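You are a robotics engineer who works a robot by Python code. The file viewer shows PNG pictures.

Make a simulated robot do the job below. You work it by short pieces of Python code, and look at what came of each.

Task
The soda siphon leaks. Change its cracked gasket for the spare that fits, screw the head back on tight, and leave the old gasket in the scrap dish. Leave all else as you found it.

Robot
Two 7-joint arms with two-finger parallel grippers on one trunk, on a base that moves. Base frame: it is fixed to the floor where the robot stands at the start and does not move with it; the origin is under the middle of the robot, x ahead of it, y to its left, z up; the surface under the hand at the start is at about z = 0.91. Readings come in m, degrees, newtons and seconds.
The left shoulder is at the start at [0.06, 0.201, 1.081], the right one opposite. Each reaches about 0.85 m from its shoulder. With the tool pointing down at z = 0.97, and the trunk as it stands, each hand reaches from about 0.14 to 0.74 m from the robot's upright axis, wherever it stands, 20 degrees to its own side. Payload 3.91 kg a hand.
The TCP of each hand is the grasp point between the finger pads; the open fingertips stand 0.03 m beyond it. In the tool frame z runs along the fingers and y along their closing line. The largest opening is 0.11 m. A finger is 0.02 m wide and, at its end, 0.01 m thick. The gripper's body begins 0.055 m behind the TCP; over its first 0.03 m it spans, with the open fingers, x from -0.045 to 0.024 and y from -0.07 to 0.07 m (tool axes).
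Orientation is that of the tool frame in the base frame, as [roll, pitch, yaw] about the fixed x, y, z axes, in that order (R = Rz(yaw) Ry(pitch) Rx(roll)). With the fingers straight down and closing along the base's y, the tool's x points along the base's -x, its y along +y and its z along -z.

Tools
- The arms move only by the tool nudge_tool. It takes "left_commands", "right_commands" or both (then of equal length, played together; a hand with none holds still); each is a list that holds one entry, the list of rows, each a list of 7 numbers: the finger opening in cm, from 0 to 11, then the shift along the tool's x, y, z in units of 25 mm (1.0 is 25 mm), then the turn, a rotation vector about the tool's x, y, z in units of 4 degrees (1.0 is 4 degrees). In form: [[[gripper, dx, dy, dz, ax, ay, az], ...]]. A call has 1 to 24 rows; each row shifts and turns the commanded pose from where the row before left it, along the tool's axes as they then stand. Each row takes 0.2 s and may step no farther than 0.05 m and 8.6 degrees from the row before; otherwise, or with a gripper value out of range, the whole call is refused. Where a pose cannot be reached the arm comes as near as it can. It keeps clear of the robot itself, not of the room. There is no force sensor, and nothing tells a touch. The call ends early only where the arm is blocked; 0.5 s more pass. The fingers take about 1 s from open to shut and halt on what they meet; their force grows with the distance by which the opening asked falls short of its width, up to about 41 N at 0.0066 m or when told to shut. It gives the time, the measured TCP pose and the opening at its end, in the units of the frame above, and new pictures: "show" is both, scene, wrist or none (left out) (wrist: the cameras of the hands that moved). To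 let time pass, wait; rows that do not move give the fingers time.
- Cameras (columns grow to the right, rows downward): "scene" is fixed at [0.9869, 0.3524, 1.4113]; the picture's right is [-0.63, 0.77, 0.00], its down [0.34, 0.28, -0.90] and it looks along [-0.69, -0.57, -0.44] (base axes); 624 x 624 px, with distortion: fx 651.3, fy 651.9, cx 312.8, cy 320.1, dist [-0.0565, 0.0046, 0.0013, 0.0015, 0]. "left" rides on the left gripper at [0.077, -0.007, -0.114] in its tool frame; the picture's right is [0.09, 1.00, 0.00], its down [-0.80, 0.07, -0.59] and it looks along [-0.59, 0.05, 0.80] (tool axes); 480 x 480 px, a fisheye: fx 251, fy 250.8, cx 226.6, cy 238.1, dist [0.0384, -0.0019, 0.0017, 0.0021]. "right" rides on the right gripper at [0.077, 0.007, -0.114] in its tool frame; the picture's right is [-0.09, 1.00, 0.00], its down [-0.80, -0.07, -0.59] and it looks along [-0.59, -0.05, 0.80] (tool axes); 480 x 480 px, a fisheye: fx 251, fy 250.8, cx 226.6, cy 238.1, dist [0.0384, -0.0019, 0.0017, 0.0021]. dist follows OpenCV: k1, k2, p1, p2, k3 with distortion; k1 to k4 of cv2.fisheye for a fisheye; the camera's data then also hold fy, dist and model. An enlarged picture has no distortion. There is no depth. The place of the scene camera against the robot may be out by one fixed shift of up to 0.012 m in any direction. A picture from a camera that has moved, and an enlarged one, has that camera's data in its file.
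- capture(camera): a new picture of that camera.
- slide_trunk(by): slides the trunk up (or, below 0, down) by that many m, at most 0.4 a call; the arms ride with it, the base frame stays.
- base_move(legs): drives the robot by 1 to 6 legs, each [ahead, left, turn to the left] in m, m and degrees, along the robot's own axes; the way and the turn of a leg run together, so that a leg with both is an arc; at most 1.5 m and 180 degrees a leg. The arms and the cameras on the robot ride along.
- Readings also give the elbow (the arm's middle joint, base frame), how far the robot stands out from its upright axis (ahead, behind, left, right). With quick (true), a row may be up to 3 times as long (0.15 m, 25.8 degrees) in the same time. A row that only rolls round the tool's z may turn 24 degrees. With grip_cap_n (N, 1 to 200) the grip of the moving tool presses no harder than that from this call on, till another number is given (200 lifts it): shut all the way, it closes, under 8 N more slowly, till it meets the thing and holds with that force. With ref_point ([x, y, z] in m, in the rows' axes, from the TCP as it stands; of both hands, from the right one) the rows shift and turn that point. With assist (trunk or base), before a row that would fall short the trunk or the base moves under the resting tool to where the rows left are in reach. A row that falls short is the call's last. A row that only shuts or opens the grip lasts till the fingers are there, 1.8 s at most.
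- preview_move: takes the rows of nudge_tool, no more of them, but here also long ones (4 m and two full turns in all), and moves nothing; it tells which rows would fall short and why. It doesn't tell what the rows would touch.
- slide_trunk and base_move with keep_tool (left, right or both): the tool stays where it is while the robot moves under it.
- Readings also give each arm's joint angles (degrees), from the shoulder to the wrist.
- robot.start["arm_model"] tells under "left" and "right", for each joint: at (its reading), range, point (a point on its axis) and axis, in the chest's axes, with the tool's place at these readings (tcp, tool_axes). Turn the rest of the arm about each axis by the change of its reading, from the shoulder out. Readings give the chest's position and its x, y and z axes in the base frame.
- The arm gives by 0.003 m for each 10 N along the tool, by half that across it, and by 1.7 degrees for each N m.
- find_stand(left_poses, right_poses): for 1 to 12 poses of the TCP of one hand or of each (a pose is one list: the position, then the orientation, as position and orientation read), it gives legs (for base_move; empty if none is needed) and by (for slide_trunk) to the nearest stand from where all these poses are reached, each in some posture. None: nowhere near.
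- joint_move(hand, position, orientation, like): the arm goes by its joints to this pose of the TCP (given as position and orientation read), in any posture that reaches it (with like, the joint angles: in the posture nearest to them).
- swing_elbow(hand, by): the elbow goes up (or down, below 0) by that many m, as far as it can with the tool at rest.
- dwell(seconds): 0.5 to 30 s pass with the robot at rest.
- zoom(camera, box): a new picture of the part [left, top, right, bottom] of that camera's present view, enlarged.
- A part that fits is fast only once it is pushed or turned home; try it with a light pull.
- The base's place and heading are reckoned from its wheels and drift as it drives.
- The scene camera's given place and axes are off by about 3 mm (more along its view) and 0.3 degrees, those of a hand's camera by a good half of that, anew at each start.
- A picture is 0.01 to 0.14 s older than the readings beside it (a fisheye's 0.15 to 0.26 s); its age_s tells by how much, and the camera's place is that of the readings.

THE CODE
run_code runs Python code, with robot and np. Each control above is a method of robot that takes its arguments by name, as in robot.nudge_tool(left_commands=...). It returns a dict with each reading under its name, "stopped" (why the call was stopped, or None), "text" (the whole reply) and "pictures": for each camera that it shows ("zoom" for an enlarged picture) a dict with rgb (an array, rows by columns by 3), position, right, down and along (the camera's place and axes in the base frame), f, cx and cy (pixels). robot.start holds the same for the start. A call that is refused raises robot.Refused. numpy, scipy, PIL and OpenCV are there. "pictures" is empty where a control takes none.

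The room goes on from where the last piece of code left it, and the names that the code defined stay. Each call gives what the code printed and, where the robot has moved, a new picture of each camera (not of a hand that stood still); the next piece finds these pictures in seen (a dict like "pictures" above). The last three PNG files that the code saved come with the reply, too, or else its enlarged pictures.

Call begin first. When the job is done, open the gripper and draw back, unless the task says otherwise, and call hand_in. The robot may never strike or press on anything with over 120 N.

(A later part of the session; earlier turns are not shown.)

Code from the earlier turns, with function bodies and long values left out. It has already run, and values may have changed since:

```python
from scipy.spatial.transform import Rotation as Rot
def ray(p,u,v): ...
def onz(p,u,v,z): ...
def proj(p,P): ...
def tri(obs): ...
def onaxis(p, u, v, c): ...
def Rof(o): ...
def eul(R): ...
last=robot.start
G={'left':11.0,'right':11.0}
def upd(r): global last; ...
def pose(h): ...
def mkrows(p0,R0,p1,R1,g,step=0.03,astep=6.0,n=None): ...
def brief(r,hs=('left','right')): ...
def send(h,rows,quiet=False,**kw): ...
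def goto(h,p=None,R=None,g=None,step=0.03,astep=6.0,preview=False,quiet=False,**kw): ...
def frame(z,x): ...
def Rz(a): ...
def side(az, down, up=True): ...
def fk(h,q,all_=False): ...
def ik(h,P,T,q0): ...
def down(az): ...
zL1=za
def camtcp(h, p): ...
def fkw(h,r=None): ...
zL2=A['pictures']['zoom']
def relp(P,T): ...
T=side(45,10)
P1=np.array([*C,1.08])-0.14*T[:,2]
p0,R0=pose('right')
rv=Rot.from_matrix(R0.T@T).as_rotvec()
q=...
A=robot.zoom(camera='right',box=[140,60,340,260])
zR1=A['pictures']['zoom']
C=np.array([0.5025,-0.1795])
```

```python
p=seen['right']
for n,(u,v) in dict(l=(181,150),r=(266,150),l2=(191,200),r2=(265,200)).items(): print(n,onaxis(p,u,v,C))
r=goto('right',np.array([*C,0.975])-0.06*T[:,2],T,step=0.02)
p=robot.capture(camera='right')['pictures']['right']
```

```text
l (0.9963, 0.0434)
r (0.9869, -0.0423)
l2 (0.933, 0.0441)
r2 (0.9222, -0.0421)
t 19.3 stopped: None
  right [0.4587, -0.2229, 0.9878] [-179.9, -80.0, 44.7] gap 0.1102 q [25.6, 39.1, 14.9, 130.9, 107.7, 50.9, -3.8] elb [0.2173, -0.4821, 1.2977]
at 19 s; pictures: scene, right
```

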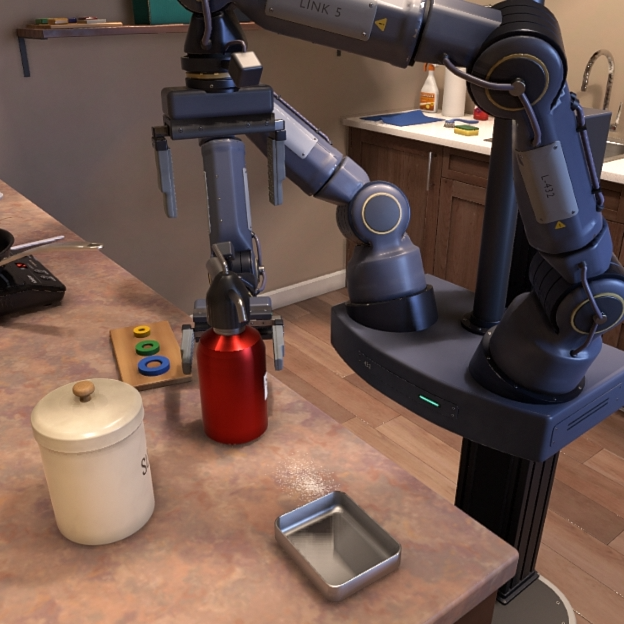

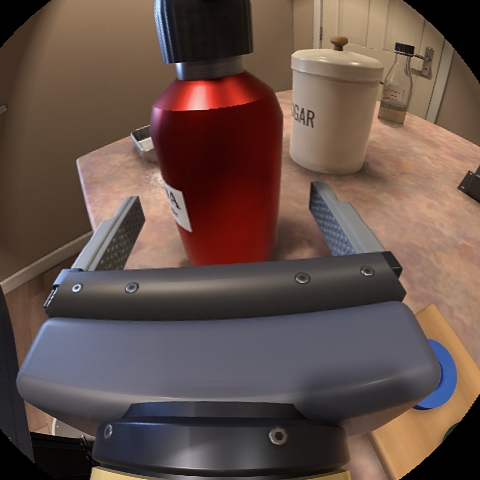

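```python
CAMT={'left':np.array([0.077,-0.007,-0.114]),'right':np.array([0.077,0.007,-0.114])}
# camera axes in the tool frame, from the start readings
CAMR={}
for h in ('left','right'):
    P0=robot.start['pictures'][h]; CAMR[h]=Rof(robot.start[h+'_orientation']).T@np.array([P0['right'],P0['down'],P0['along']]).T
def tcpfrom(h,p):
    R=np.array([p['right'],p['down'],p['along']]).T@CAMR[h].T
    return np.array(p['position'])-R@CAMT[h],R
def intool(h,p):
    q=dict(p); q['position']=CAMT[h]; q['right'],q['down'],q['along']=CAMR[h].T; return q
print(CAMR)
print(tcpfrom('right',p)[0],fkw('right')[0],pose('right')[0])
print(proj(intool('right',p),[[0.01,-0.055,0.03],[0.01,0.055,0.03],[-0.01,-0.055,0.03],[-0.01,0.055,0.03]]))
for n,(u,v) in dict(l=(156,150),r=(282,150),l2=(177,230),r2=(279,230),hl=(158,30),hr=(253,30)).items(): print(n,onaxis(p,u,v,C))
r=goto('right',np.array([*C,0.975])-0.006*T[:,2],T,step=0.015)
A=robot.capture(camera='right');p=A['pictures']['right']
print(tcpfrom('right',p)[0],fkw('right')[0],pose('right')[0])
```

```text
{'left': array([[ 0.0868, -0.8   , -0.5938],
       [ 0.9962,  0.0696,  0.0519],
       [-0.0001, -0.596 ,  0.803 ]]), 'right': array([[-0.0884, -0.8003, -0.593 ],
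       [ 0.9961, -0.0708, -0.0527],
       [ 0.0001, -0.5953,  0.8035]])}
[ 0.4593 -0.2227  0.9882] [ 0.4581 -0.221   0.9876] [ 0.4587 -0.2229  0.9878]
[[142.0319 196.1396]
 [310.6251 182.6497]
 [149.3976 221.3856]
 [308.208  209.4647]]
l (1.017, 0.0444)
r (1.006, -0.0406)
l2 (0.9454, 0.0461)
r2 (0.9309, -0.0422)
hl (1.0888, 0.0281)
hr (1.0824, -0.024)
t 20.6 stopped: None
  right [0.5003, -0.1839, 0.9737] [-179.6, -80.0, 44.7] gap 0.1102 q [18.3, 46.5, 16.8, 125.0, 117.8, 48.3, -9.1] elb [0.2631, -0.4682, 1.2742]
[ 0.4999 -0.1828  0.9736] [ 0.4983 -0.182   0.9749] [ 0.5003 -0.1839  0.9737]
at 21 s; pictures: scene, right
```

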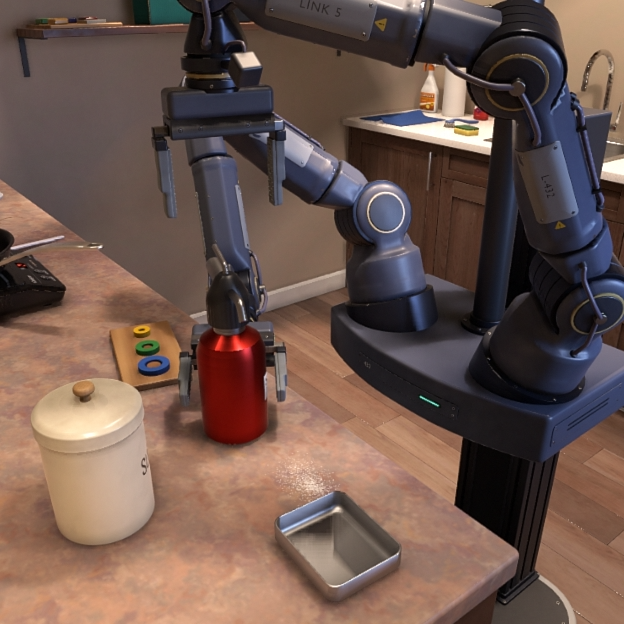

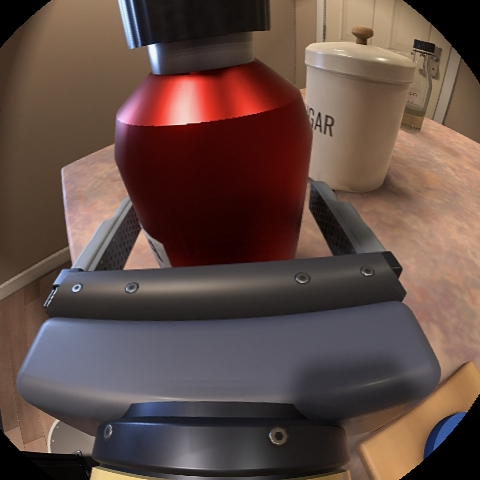

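```python
def rel(h,d=(0,0,0),a=(0,0,0),g=None,n=1,**kw):
    g=G[h] if g is None else g
    return send(h,[[float(g)]+[x/0.025/n for x in d]+[x/4/n for x in a]]*n,**kw)
rel('right',(0,-0.001,0),g=9.6)
rel('right',g=0)
rel('right',g=0)
```

```text
t 21.3 stopped: None
  right [0.4974, -0.1812, 0.9749] [-179.2, -79.8, 44.1] gap 0.0961 q [18.2, 46.4, 16.8, 125.2, 118.0, 48.3, -9.1] elb [0.263, -0.4647, 1.2733]
t 22.6 stopped: None
  right [0.4978, -0.1812, 0.9749] [-178.7, -79.8, 43.7] gap 0.0854 q [18.2, 46.4, 16.8, 125.1, 117.9, 48.2, -8.9] elb [0.263, -0.4647, 1.2733]
t 22.9 stopped: None
  right [0.4978, -0.1812, 0.9749] [-178.7, -79.8, 43.7] gap 0.0854 q [18.2, 46.4, 16.8, 125.1, 117.9, 48.2, -8.9] elb [0.263, -0.4647, 1.2733]
at 23 s; pictures: scene, right
```

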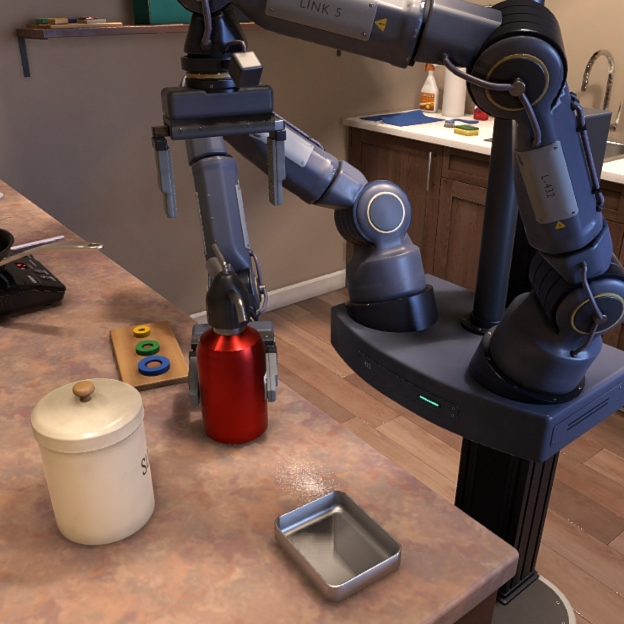

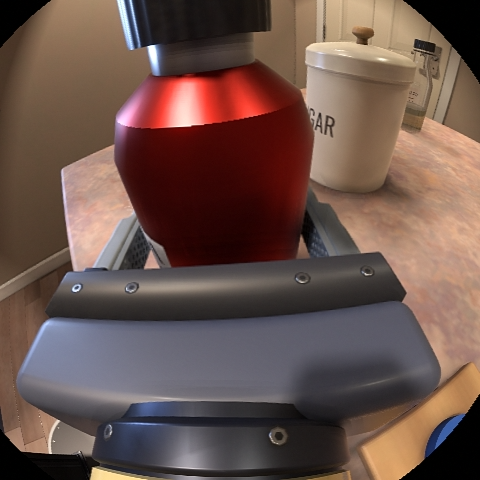

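```python
def est(h):
    p=robot.capture(camera=h)['pictures'][h]
    a,Ra=tcpfrom(h,p); b,Rb_=fkw(h); c,Rc=pose(h)
    print(h,'cam',a,eul(Ra),'fk',b,eul(Rb_),'read',c)
    return p
r=goto('left',[*C,1.15],down(61.5),g=9.0,step=0.02)
p=est('left')
A=robot.zoom(camera='left',box=[125,90,325,290]); zL3=A['pictures']['zoom']
B=robot.zoom(camera='scene',box=[150,170,320,340]); 
```

```text
t 24.4 stopped: None
  left [0.5034, -0.1812, 1.15] [-179.9, 0.2, 61.2] gap 0.0901 q [-28.9, 38.8, 14.6, 67.6, -24.0, 88.6, -61.9] elb [0.3306, 0.0802, 1.3634]
left cam [ 0.5034 -0.1808  1.1514] [-179.8508   -0.1198   61.4366] fk [ 0.5018 -0.1805  1.1514] [179.9539   0.0575  61.2883] read [ 0.5034 -0.1812  1.15  ]
at 24 s; pictures: scene, left, 043_zoom.png, 044_zoom.png
```

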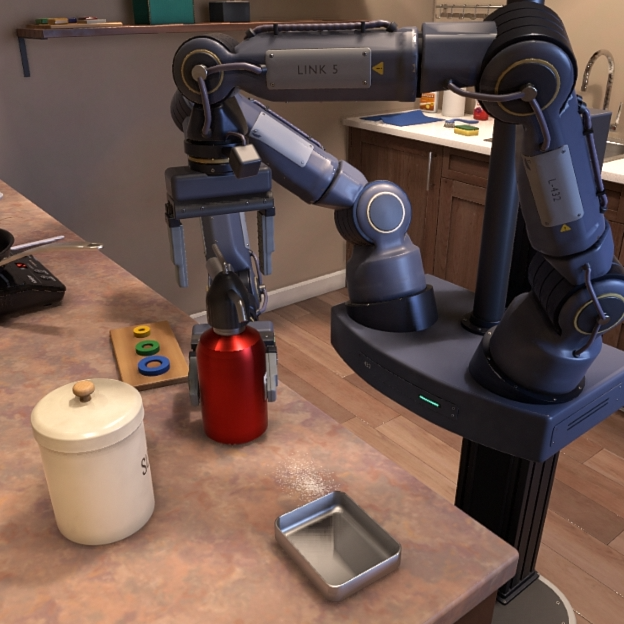

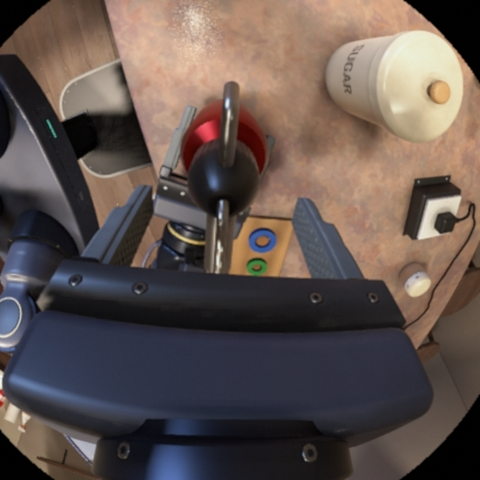

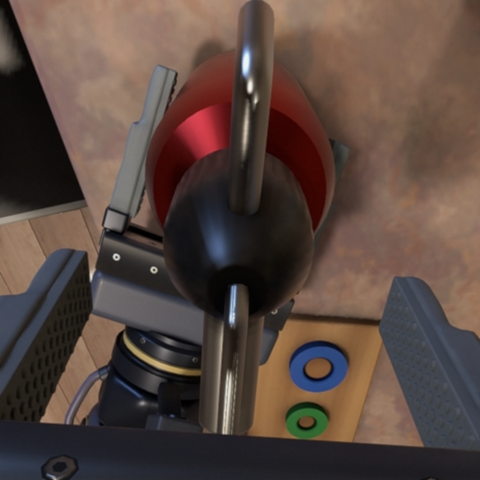

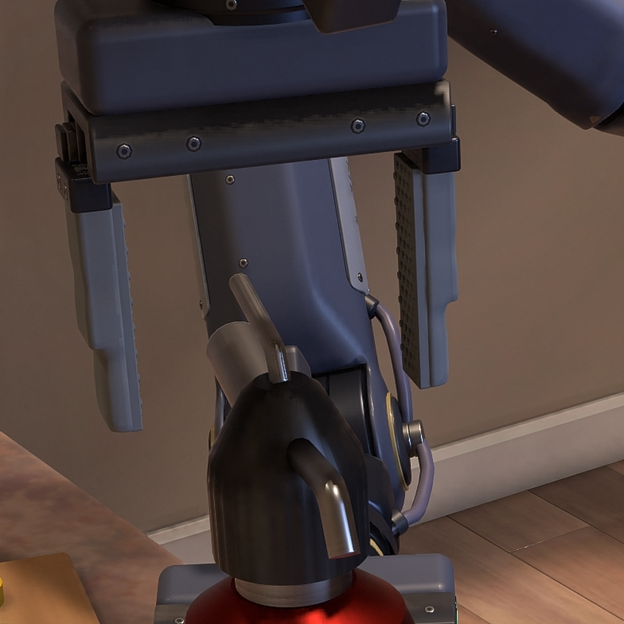

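```python
zS=B['pictures']['zoom']
print(onz(zL3,237,291,1.128), tri([(zL3,237,291),(zL2,280,315),(zL1,272,316)]))
for n,(u,v) in dict(l=(163,240),r=(314,240)).items(): print(n,onaxis(zL3,u,v,C))
Pl,Rl=tcpfrom('left',p)
cs=[[0.01,-0.045,0.03],[0.01,0.045,0.03],[-0.01,-0.045,0.03],[-0.01,0.045,0.03]]
print(proj(zL3,[Pl+Rl@np.array(c) for c in cs]))
print(proj(zS,[Pl+Rl@np.array(c) for c in cs]))
print(proj(zS,[[*C,1.1244],[*C,1.128]]))
```

```text
[ 0.502  -0.1779  1.128 ] (array([ 0.5021, -0.1792,  1.128 ]), [0.0013, 0.0008, 0.0007])
l (1.1101, -0.0271)
r (1.1054, 0.0255)
[[ 98.8768 245.7391]
 [392.4733 269.3706]
 [103.9531 303.4457]
 [376.8997 323.8375]]
[[414.0992 379.073 ]
 [140.6383 420.1657]
 [395.4285 358.3662]
 [127.2201 397.7333]]
[[275.9731 379.9133]
 [275.3065 369.5234]]
at 24 s; pictures: none, as the robot has not moved
```

```python
rel('left',(0.0005,0,0.047),n=4)
p=est('left')
B=robot.zoom(camera='scene',box=[165,215,295,345]); 
```

```text
t 25.8 stopped: None
  left [0.5027, -0.1822, 1.1018] [179.7, 0.2, 61.4] gap 0.0901 q [-27.1, 39.7, 14.1, 75.0, -24.8, 80.0, -60.6] elb [0.3391, 0.0821, 1.36]
left cam [ 0.5021 -0.1818  1.103 ] [179.6717   0.0603  61.3646] fk [ 0.5017 -0.1807  1.1025] [179.5869   0.2349  61.303 ] read [ 0.5027 -0.1822  1.1018]
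at 26 s; pictures: scene, left, 048_zoom.png
```

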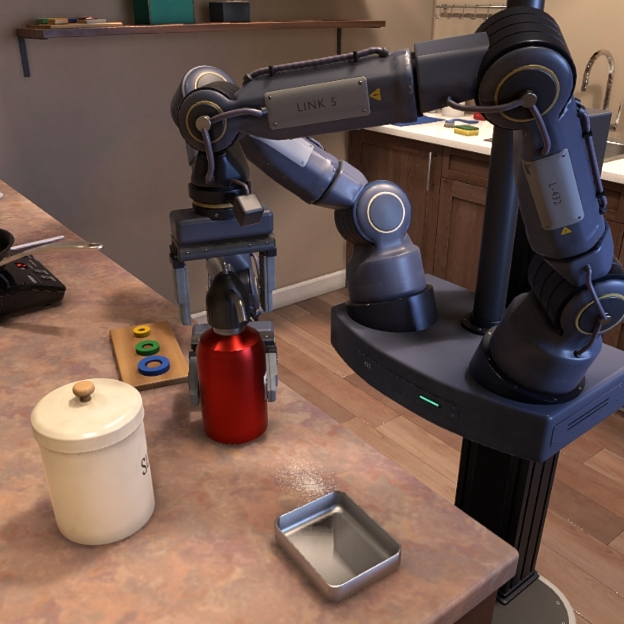

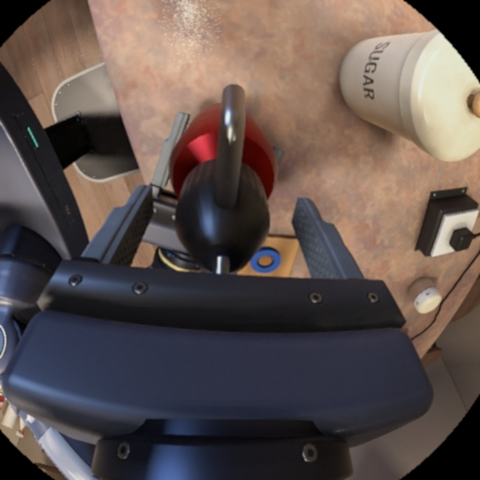

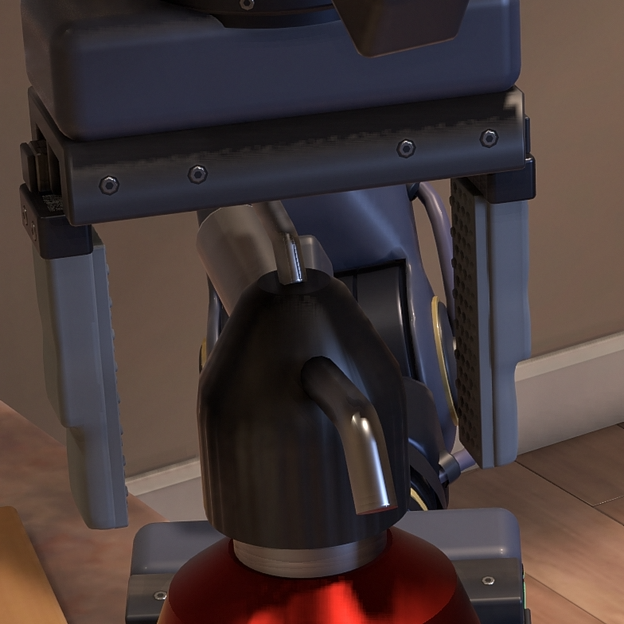

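```python
rel('left',(0.002,0,0),g=6.5)
rel('left',g=0)
rel('left',g=0)
p=est('left'); pG0=p
gripq=dict(last)
B0=robot.zoom(camera='scene',box=[165,245,295,375])['pictures']['zoom']
R0z=robot.zoom(camera='right',box=[110,0,290,130])['pictures']['zoom']
rel('left',a=(0,0,-30),n=6)
p=est('left')
brief(last)
R1z=robot.zoom(camera='right',box=[110,0,290,130])['pictures']['zoom']
```

```text
t 26.6 stopped: None
  left [0.5037, -0.1816, 1.1022] [179.8, 0.2, 61.4] gap 0.0649 q [-27.0, 39.8, 14.0, 74.8, -24.8, 80.2, -60.9] elb [0.3363, 0.0789, 1.3585]
t 27.8 stopped: None
  left [0.5024, -0.1797, 1.1011] [-179.9, 0.1, 61.3] gap 0.0518 q [-27.0, 39.8, 14.0, 74.8, -24.7, 80.5, -60.9] elb [0.3363, 0.0789, 1.3585]
t 28.1 stopped: None
  left [0.5024, -0.1797, 1.1011] [-179.9, 0.1, 61.3] gap 0.0518 q [-27.0, 39.8, 14.0, 74.8, -24.7, 80.5, -60.9] elb [0.3363, 0.0789, 1.3585]
left cam [ 0.5033 -0.1785  1.102 ] [-179.8549   -0.0528   61.3017] fk [ 0.5019 -0.1788  1.1024] [-179.9698    0.0907   61.2486] read [ 0.5024 -0.1797  1.1011]
t 29.9 stopped: None
  left [0.5029, -0.1799, 1.1021] [-179.9, -0.1, 91.4] gap 0.0518 q [-30.8, 39.4, 7.8, 74.6, -21.2, 79.6, -33.2] elb [0.3278, 0.0743, 1.3658]
left cam [ 0.504  -0.1797  1.1035] [-179.9236   -0.11     91.4328] fk [ 0.5024 -0.1794  1.1032] [179.9369   0.0221  91.3257] read [ 0.5029 -0.1799  1.1021]
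t 29.9 stopped: None
  left [0.5029, -0.1799, 1.1021] [-179.9, -0.1, 91.4] gap 0.0518 q [-30.8, 39.4, 7.8, 74.6, -21.2, 79.6, -33.2] elb [0.3278, 0.0743, 1.3658]
  right [0.4994, -0.1821, 0.9754] [-176.9, -79.9, 42.1] gap 0.0854 q [18.3, 46.4, 16.9, 125.0, 117.5, 48.1, -8.3] elb [0.263, -0.4647, 1.2733]
at 30 s; pictures: scene, left, 054_zoom.png, 055_zoom.png, 058_zoom.png
```

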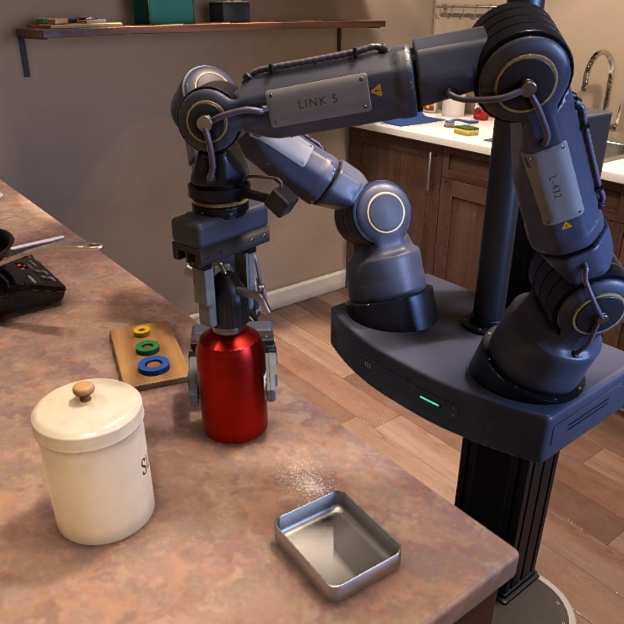

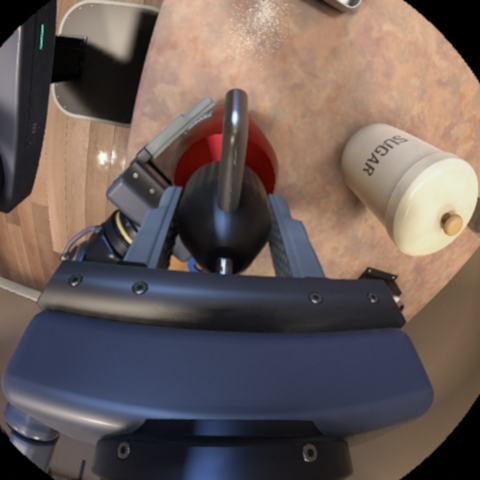

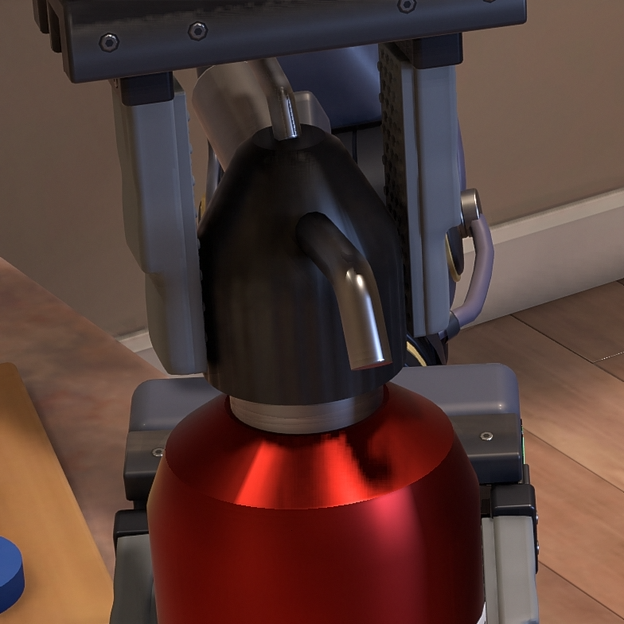

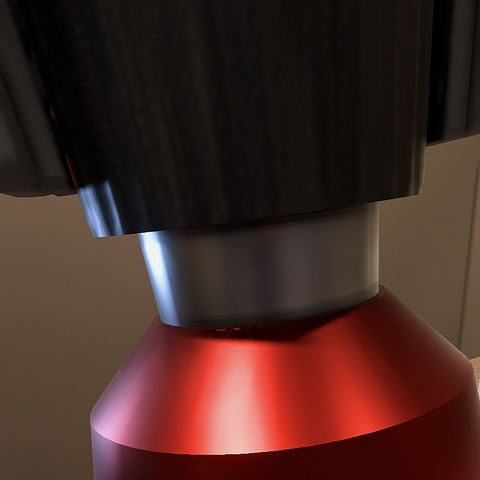

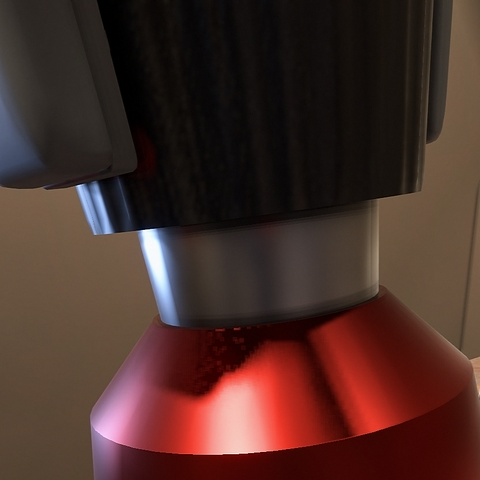

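```python
def gapm(z):
    # height of the head's lower edge over the neck's foot, from the right camera
    im=z['rgb'].astype(float).mean(2)
    out=[]
    for u in (250,270,290,310,330):
        col=im[:,u-3:u+4].mean(1); gcol=np.convolve(col,[1,1,0,-1,-1],'same')
        v=60+np.argmax(gcol[60:260]); 
        o,d=ray(z,u,v); out.append(v)
    return out
def cyl(p,u,v,c,rad):
    o,d=ray(p,u,v); oc=o[:2]-c[:2]; a=d[:2]@d[:2]; b=2*oc@d[:2]; cc=oc@oc-rad**2
    t=(-b-np.sqrt(max(b*b-4*a*cc,0)))/(2*a); return o+t*d
print(gapm(R0z),gapm(R1z))
print(cyl(R0z,270,218,C,0.026),cyl(R1z,270,215,C,0.026),cyl(R0z,270,321,C,0.0195))
rel('left',(0,0,-0.0006),a=(0,0,-60),n=6)
R2z=robot.zoom(camera='right',box=[110,0,290,130])['pictures']['zoom']
rel('left',(0,0,-0.001),a=(0,0,-90),n=9)
R3z=robot.zoom(camera='right',box=[110,0,290,130])['pictures']['zoom']
print(gapm(R2z),gapm(R3z))
p=est('left');brief(last);print(last['text'])
```

```text
[np.int64(228), np.int64(225), np.int64(222), np.int64(219), np.int64(216)] [np.int64(225), np.int64(222), np.int64(219), np.int64(216), np.int64(213)]
[ 0.4862 -0.1997  1.0691] [ 0.4872 -0.2005  1.0695] [ 0.4891 -0.1936  1.0583]
t 31.4 stopped: None
  left [0.5027, -0.1798, 1.1024] [179.6, 0.1, 151.4] gap 0.0518 q [-38.6, 39.1, -5.0, 74.8, -14.1, 78.0, 21.8] elb [0.3053, 0.0522, 1.3731]
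t 33.5 stopped: None
  left [0.5034, -0.1787, 1.103] [179.8, 0.2, -118.5] gap 0.0518 q [-50.0, 41.1, -24.7, 74.7, -1.7, 77.3, 103.3] elb [0.2723, 0.0229, 1.3767]
[np.int64(145), np.int64(143), np.int64(140), np.int64(138), np.int64(135)] [np.int64(211), np.int64(208), np.int64(205), np.int64(202), np.int64(199)]
left cam [ 0.5029 -0.1778  1.1034] [ 179.7984    0.2396 -118.3258] fk [ 0.5021 -0.1768  1.1037] [ 179.7592    0.2571 -118.4743] read [ 0.5034 -0.1787  1.103 ]
t 33.5 stopped: None
  left [0.5034, -0.1787, 1.103] [179.8, 0.2, -118.5] gap 0.0518 q [-50.0, 41.1, -24.7, 74.7, -1.7, 77.3, 103.3] elb [0.2723, 0.0229, 1.3767]
  right [0.4991, -0.1821, 0.9752] [-178.4, -80.0, 43.3] gap 0.0854 q [18.3, 46.5, 16.8, 125.1, 117.7, 48.4, -8.8] elb [0.263, -0.4647, 1.2733]
time: 33.5
left_position: [0.5034, -0.1787, 1.103]
left_orientation: [179.8, 0.2, -118.5]
left_finger_gap: 0.0518
left_joint angles: [-50.0, 41.1, -24.7, 74.7, -1.7, 77.3, 103.3]
left_elbow: [0.2723, 0.0229, 1.3767]
right_position: [0.4991, -0.1821, 0.9752]
right_orientation: [-178.4, -80.0, 43.3]
right_finger_gap: 0.0854
right_joint angles: [18.3, 46.5, 16.8, 125.1, 117.7, 48.4, -8.8]
right_elbow: [0.263, -0.4647, 1.2733]
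left joints allow a turn about the tool's z of: [300.0, -110.0]
trunk travel left (down, up): [-0.525, 0.065]
robot x, y, heading: [0.0484, -0.0605, -11.5]
stands out: [0.529, 0.287, 0.298, 0.426]
chest position: [0.0511, -0.0611, 1.0812]
chest axes: [[0.9789, -0.2046, -0.0019], [0.2046, 0.9789, 0.0005], [0.0018, -0.0009, 1.0]]
at 33 s; pictures: scene, left, 061_zoom.png, 063_zoom.png
```

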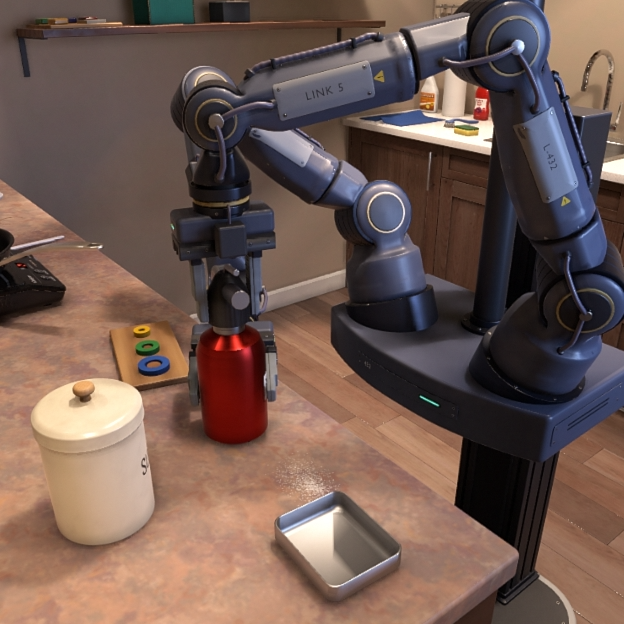

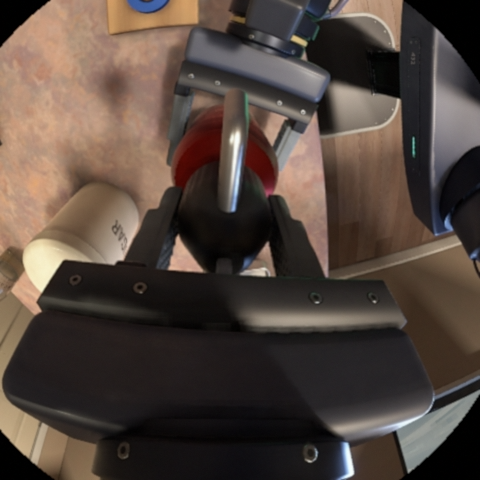

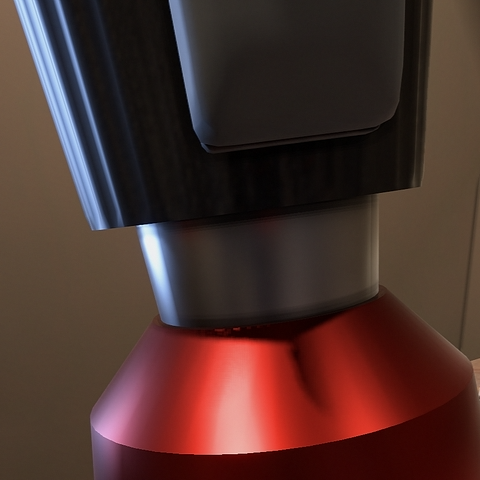

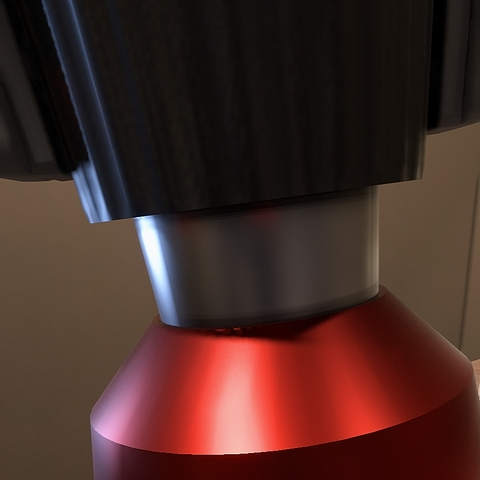

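```python
def neck(): 
    z=robot.zoom(camera='right',box=[110,0,290,130])['pictures']['zoom']; g=gapm(z); print('edge rows',[int(x) for x in g]); return z
print(cyl(R3z,270,208,C,0.026)[2]-cyl(R0z,270,225,C,0.026)[2])
rel('left',(0,0,-0.0025))
z=neck()
rel('left',(0,0,0.0025))
z=neck()
```

```text
0.0010013246527589281
t 33.8 stopped: None
  left [0.5034, -0.179, 1.1031] [179.7, 0.3, -118.5] gap 0.0518 q [-50.1, 41.1, -24.8, 74.6, -1.8, 77.4, 103.4] elb [0.2723, 0.0229, 1.3767]
edge rows [210, 207, 204, 201, 199]
t 34.2 stopped: None
  left [0.5035, -0.1791, 1.1031] [179.7, 0.3, -118.5] gap 0.0518 q [-50.1, 41.2, -24.8, 74.6, -1.8, 77.4, 103.4] elb [0.2723, 0.0229, 1.3767]
edge rows [210, 207, 204, 201, 199]
at 34 s; pictures: scene, 067_zoom.png, 069_zoom.png
```

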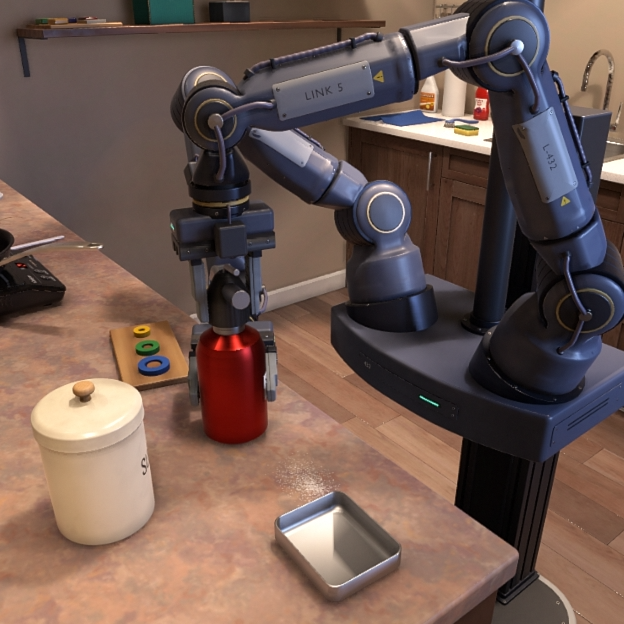

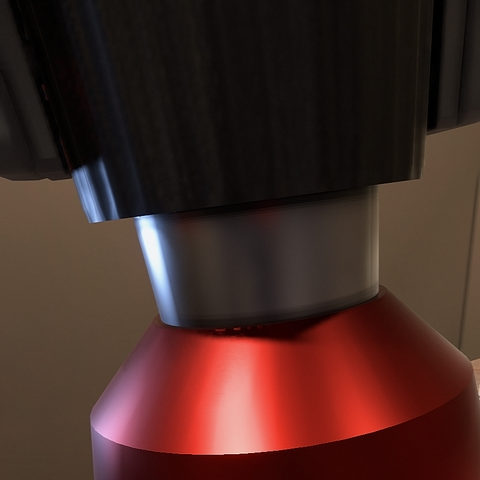

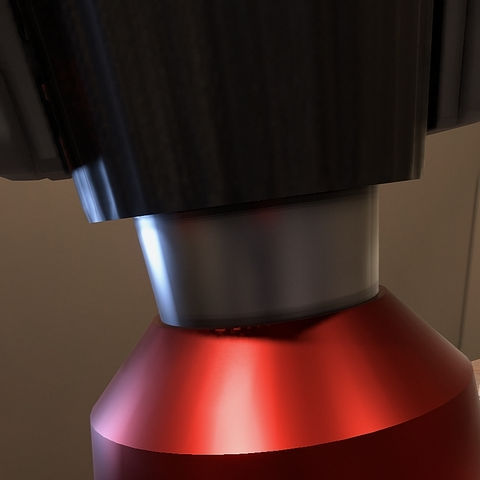

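```python
def regrip(turn,dz=0.0):
    rel('left',g=9.0,quiet=True); rel('left',g=9.0,quiet=True)
    rel('left',(0,0,-0.095),n=4,quiet=True)
    rel('left',a=(0,0,turn),n=int(np.ceil(abs(turn)/18)))
    rel('left',(0,0,0.045),n=2,quiet=True)
    return est('left')
p=regrip(180)
```

```text
t 39.2 stopped: None
  left [0.5025, -0.1808, 1.1991] [179.9, -0.1, 61.1] gap 0.0897 q [-32.1, 38.4, 12.5, 59.2, -22.6, 96.6, -64.1] elb [0.3198, 0.0767, 1.3701]
left cam [ 0.5035 -0.1803  1.1537] [179.9156  -0.2566  61.5365] fk [ 0.5025 -0.1796  1.1552] [179.7605  -0.1281  61.487 ] read [ 0.5037 -0.1797  1.1548]
at 40 s; pictures: scene, left
```

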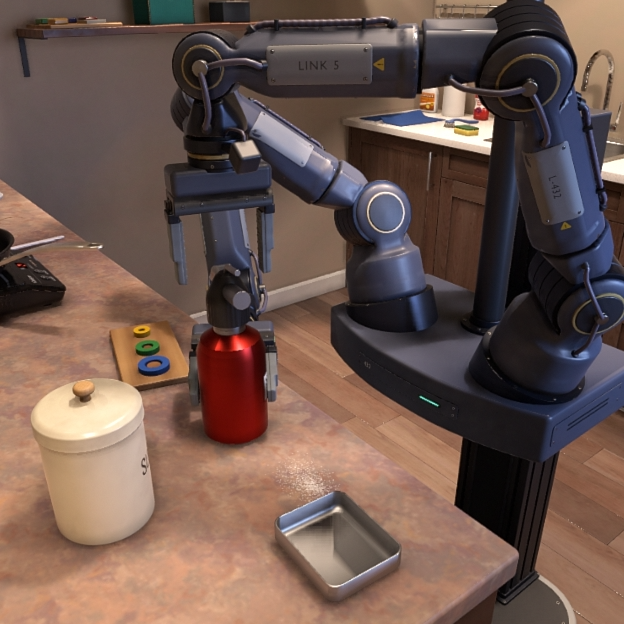

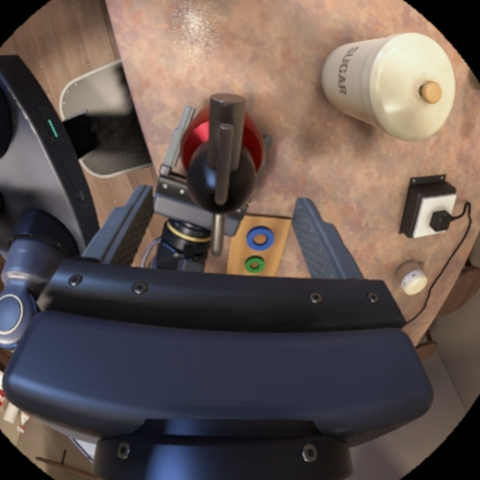

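```python
def grip_head():
    rel('left',(0,0,0.05),n=4,quiet=True)
    rel('left',g=6.5,quiet=True); rel('left',g=0,quiet=True); rel('left',g=0)
grip_head()
z=neck()
for i in range(3):
    rel('left',(0,0,-0.0008),a=(0,0,-60),n=6)
    z=neck()
rel('left',(0,0,-0.003)); upd(robot.dwell(seconds=0.5)); brief(last)
z=neck()
```

```text
t 43.5 stopped: None
  left [0.5024, -0.1791, 1.1039] [179.9, -0.2, 61.4] gap 0.0516 q [-28.5, 39.2, 11.6, 75.1, -23.5, 80.1, -61.6] elb [0.3314, 0.0783, 1.3628]
edge rows [213, 208, 205, 202, 199]
t 45.2 stopped: None
  left [0.502, -0.1786, 1.1043] [179.9, -0.3, 121.1] gap 0.0516 q [-37.2, 39.1, -2.8, 74.2, -15.1, 79.0, -7.6] elb [0.3067, 0.0601, 1.3706]
edge rows [205, 201, 199, 196, 193]
t 46.9 stopped: None
  left [0.5017, -0.1782, 1.1048] [179.7, 0.0, -178.9] gap 0.0516 q [-44.8, 39.8, -15.5, 74.3, -7.5, 78.0, 47.1] elb [0.289, 0.0405, 1.3739]
edge rows [188, 196, 193, 190, 188]
t 48.5 stopped: None
  left [0.5022, -0.1789, 1.1059] [179.6, 0.2, -118.7] gap 0.0516 q [-52.3, 41.9, -28.7, 74.0, 1.0, 78.0, 101.2] elb [0.2692, 0.0173, 1.3782]
edge rows [182, 179, 188, 174, 172]
t 48.9 stopped: None
  left [0.5023, -0.1792, 1.106] [179.5, 0.2, -118.6] gap 0.0514 q [-52.3, 42.0, -28.7, 73.9, 1.0, 78.2, 101.3] elb [0.2692, 0.0173, 1.3782]
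t 49.4 stopped: None
  left [0.5022, -0.1794, 1.106] [179.5, 0.4, -118.7] gap 0.0514 q [-52.4, 42.0, -28.7, 73.9, 1.0, 78.2, 101.3] elb [0.2658, 0.0165, 1.3759]
  right [0.4981, -0.1825, 0.9758] [-176.5, -80.2, 41.5] gap 0.0853 q [18.4, 46.3, 16.9, 125.2, 117.6, 48.4, -8.4] elb [0.2647, -0.4658, 1.2762]
edge rows [181, 179, 187, 185, 171]
at 49 s; pictures: scene, left, 086_zoom.png, 088_zoom.png, 091_zoom.png
```

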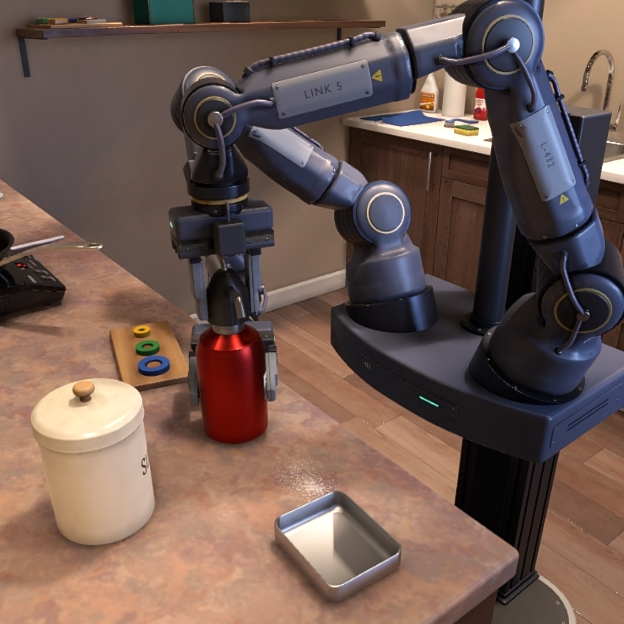

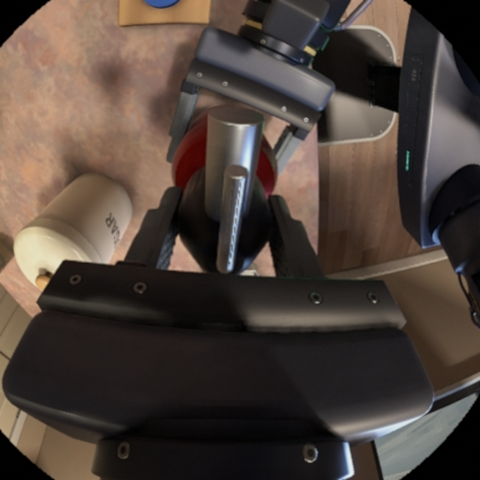

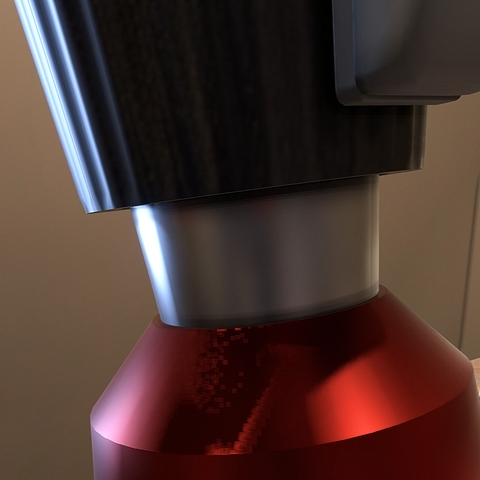

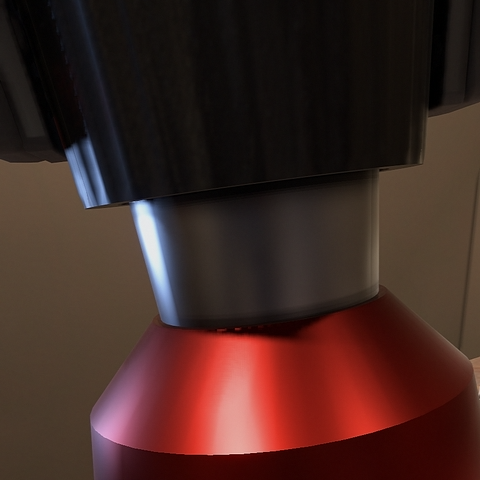

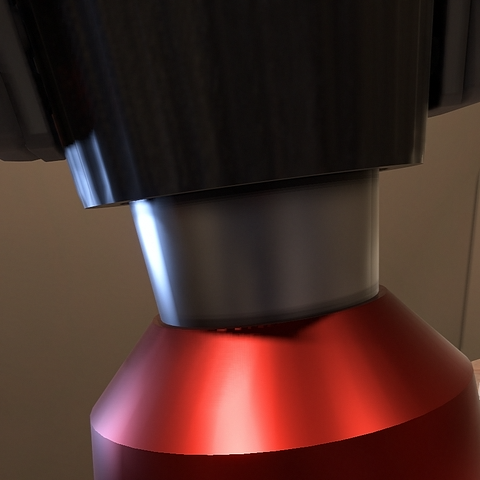

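```python
rel('left',(0,0,0.003),quiet=True)
p=regrip(180)
grip_head()
z=neck()
for i in range(3):
    rel('left',(0,0,-0.0008),a=(0,0,-60),n=6)
    z=neck()
rel('left',(0,0,-0.003)); upd(robot.dwell(seconds=0.5)); brief(last)
z=neck()
```

```text
t 54.7 stopped: None
  left [0.5034, -0.1812, 1.2021] [179.8, 0.0, 61.2] gap 0.0898 q [-33.9, 38.4, 9.1, 58.3, -20.8, 96.8, -65.3] elb [0.3126, 0.0736, 1.3672]
left cam [ 0.5022 -0.1789  1.1561] [179.8588  -0.2074  61.6747] fk [ 0.501  -0.1781  1.1567] [179.8477  -0.0838  61.5659] read [ 0.5015 -0.1797  1.1562]
t 59.1 stopped: None
  left [0.502, -0.1789, 1.1073] [179.9, 0.0, 61.5] gap 0.0515 q [-31.7, 38.8, 6.5, 74.4, -20.2, 80.1, -63.7] elb [0.3251, 0.0752, 1.3652]
edge rows [181, 179, 187, 185, 171]
t 60.7 stopped: None
  left [0.5022, -0.1796, 1.1076] [179.7, -0.1, 121.1] gap 0.0515 q [-39.2, 38.9, -5.8, 74.1, -13.4, 78.9, -8.8] elb [0.3033, 0.0568, 1.3759]
edge rows [176, 173, 170, 168, 166]
t 62.3 stopped: None
  left [0.5025, -0.1776, 1.1096] [179.5, 0.1, -178.9] gap 0.0515 q [-46.7, 40.0, -18.5, 73.9, -5.8, 78.3, 45.8] elb [0.282, 0.0385, 1.3816]
edge rows [169, 166, 164, 161, 159]
t 63.9 stopped: None
  left [0.5026, -0.1782, 1.1097] [179.6, 0.3, -119.0] gap 0.0515 q [-54.8, 42.7, -33.4, 73.8, 4.0, 78.5, 98.9] elb [0.2601, 0.0089, 1.3795]
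edge rows [163, 160, 158, 155, 153]
t 64.2 stopped: None
  left [0.5026, -0.1783, 1.1097] [179.6, 0.3, -118.9] gap 0.0515 q [-54.9, 42.6, -33.4, 73.8, 4.0, 78.5, 99.0] elb [0.2601, 0.0089, 1.3795]
t 64.7 stopped: None
  left [0.5026, -0.1784, 1.1098] [179.6, 0.3, -118.9] gap 0.0515 q [-54.9, 42.6, -33.4, 73.8, 4.0, 78.5, 99.0] elb [0.2602, 0.0086, 1.3797]
  right [0.4978, -0.1822, 0.9756] [-177.8, -80.1, 42.9] gap 0.0853 q [18.3, 46.4, 16.9, 125.2, 117.8, 48.4, -8.8] elb [0.263, -0.4662, 1.2731]
edge rows [162, 160, 157, 155, 153]
at 65 s; pictures: scene, left, 108_zoom.png, 110_zoom.png, 113_zoom.png
```

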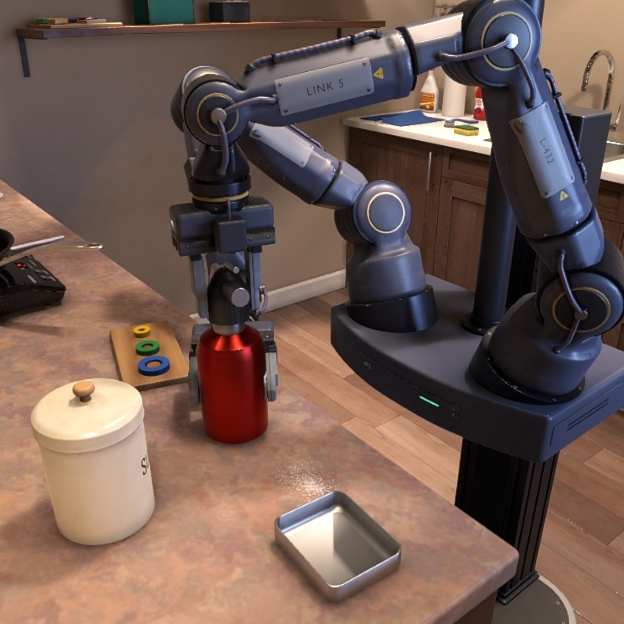

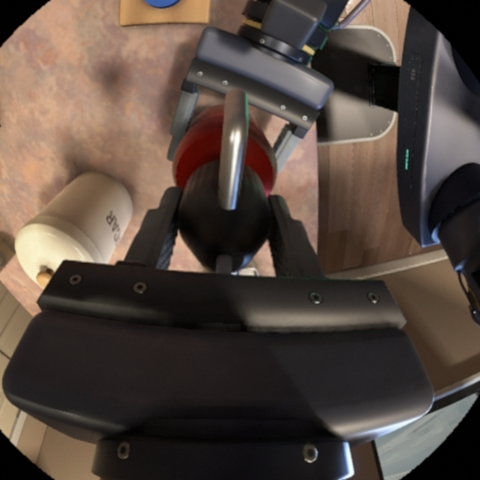

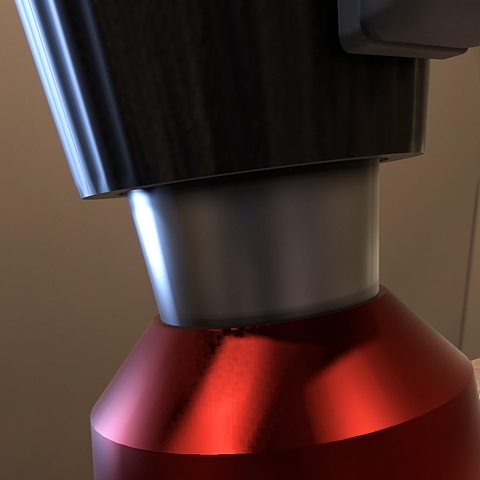

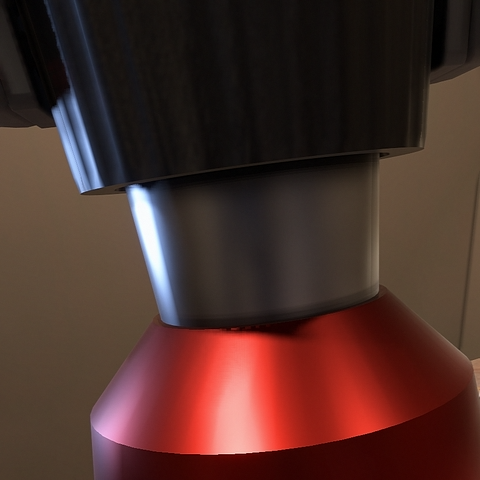

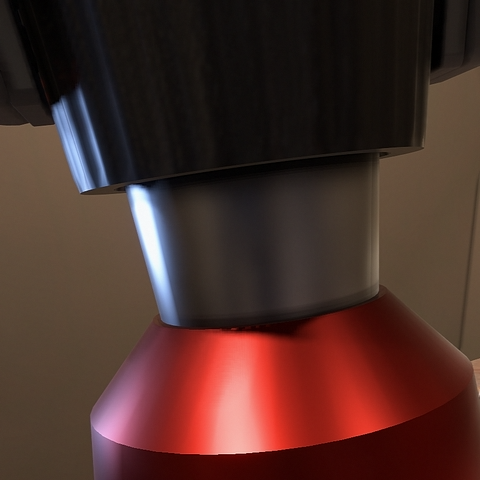

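```python
print([round(cyl(R0z,270,v,C,0.026)[2],4) for v in (225,208,190,160)])
rel('left',(0,0,0.003),quiet=True)
p=regrip(180)
rel('left',(0,0,0.002),quiet=True)
grip_head()
z=neck()
for i in range(3):
    rel('left',(0,0,-0.0008),a=(0,0,-60),n=6)
    z=neck()
rel('left',(0,0,-0.003)); upd(robot.dwell(seconds=0.5)); brief(last)
z=neck()
```

```text
[np.float64(1.0685), np.float64(1.0699), np.float64(1.0714), np.float64(1.0737)]
t 69.8 stopped: None
  left [0.5038, -0.1808, 1.2038] [179.8, 0.0, 61.1] gap 0.0893 q [-37.0, 38.3, 3.2, 57.8, -17.6, 96.5, -67.4] elb [0.3069, 0.0669, 1.3702]
left cam [ 0.5039 -0.1786  1.1584] [179.8858  -0.2083  61.6516] fk [ 0.5027 -0.1789  1.159 ] [179.7368  -0.0482  61.5624] read [ 0.5041 -0.179   1.1582]
t 74.9 stopped: None
  left [0.5016, -0.1777, 1.1065] [179.9, -0.2, 61.5] gap 0.0515 q [-33.9, 38.8, 2.9, 74.5, -18.2, 79.5, -65.1] elb [0.3154, 0.069, 1.3666]
edge rows [162, 160, 157, 155, 153]
t 76.5 stopped: None
  left [0.5026, -0.1787, 1.1074] [179.9, -0.3, 121.4] gap 0.0515 q [-41.2, 39.3, -9.3, 74.0, -11.2, 78.7, -10.2] elb [0.2998, 0.0496, 1.3734]
edge rows [157, 154, 152, 149, 147]
t 78.0 stopped: None
  left [0.5025, -0.179, 1.107] [179.5, -0.1, -178.6] gap 0.0515 q [-49.5, 41.0, -23.6, 73.8, -2.4, 78.2, 43.7] elb [0.275, 0.0261, 1.3779]
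edge rows [149, 147, 145, 142, 140]
t 79.6 stopped: None
  left [0.5022, -0.1786, 1.1075] [179.7, 0.3, -118.4] gap 0.0515 q [-56.7, 43.7, -36.9, 73.9, 6.5, 78.5, 97.7] elb [0.2541, 0.0017, 1.3775]
edge rows [143, 141, 138, 136, 134]
t 79.9 stopped: None
  left [0.5025, -0.179, 1.1072] [179.6, 0.2, -118.4] gap 0.0515 q [-56.6, 43.6, -36.8, 73.9, 6.5, 78.5, 97.6] elb [0.2541, 0.0017, 1.3775]
t 80.4 stopped: None
  left [0.5025, -0.1791, 1.1072] [179.6, 0.2, -118.4] gap 0.0515 q [-56.6, 43.6, -36.9, 73.9, 6.5, 78.5, 97.7] elb [0.2541, 0.0017, 1.3775]
  right [0.498, -0.1824, 0.9757] [-176.9, -80.0, 41.8] gap 0.0853 q [18.3, 46.3, 16.9, 125.2, 117.8, 48.3, -8.6] elb [0.2605, -0.466, 1.2749]
edge rows [142, 140, 137, 135, 133]
at 80 s; pictures: scene, 131_zoom.png, 133_zoom.png, 136_zoom.png
```

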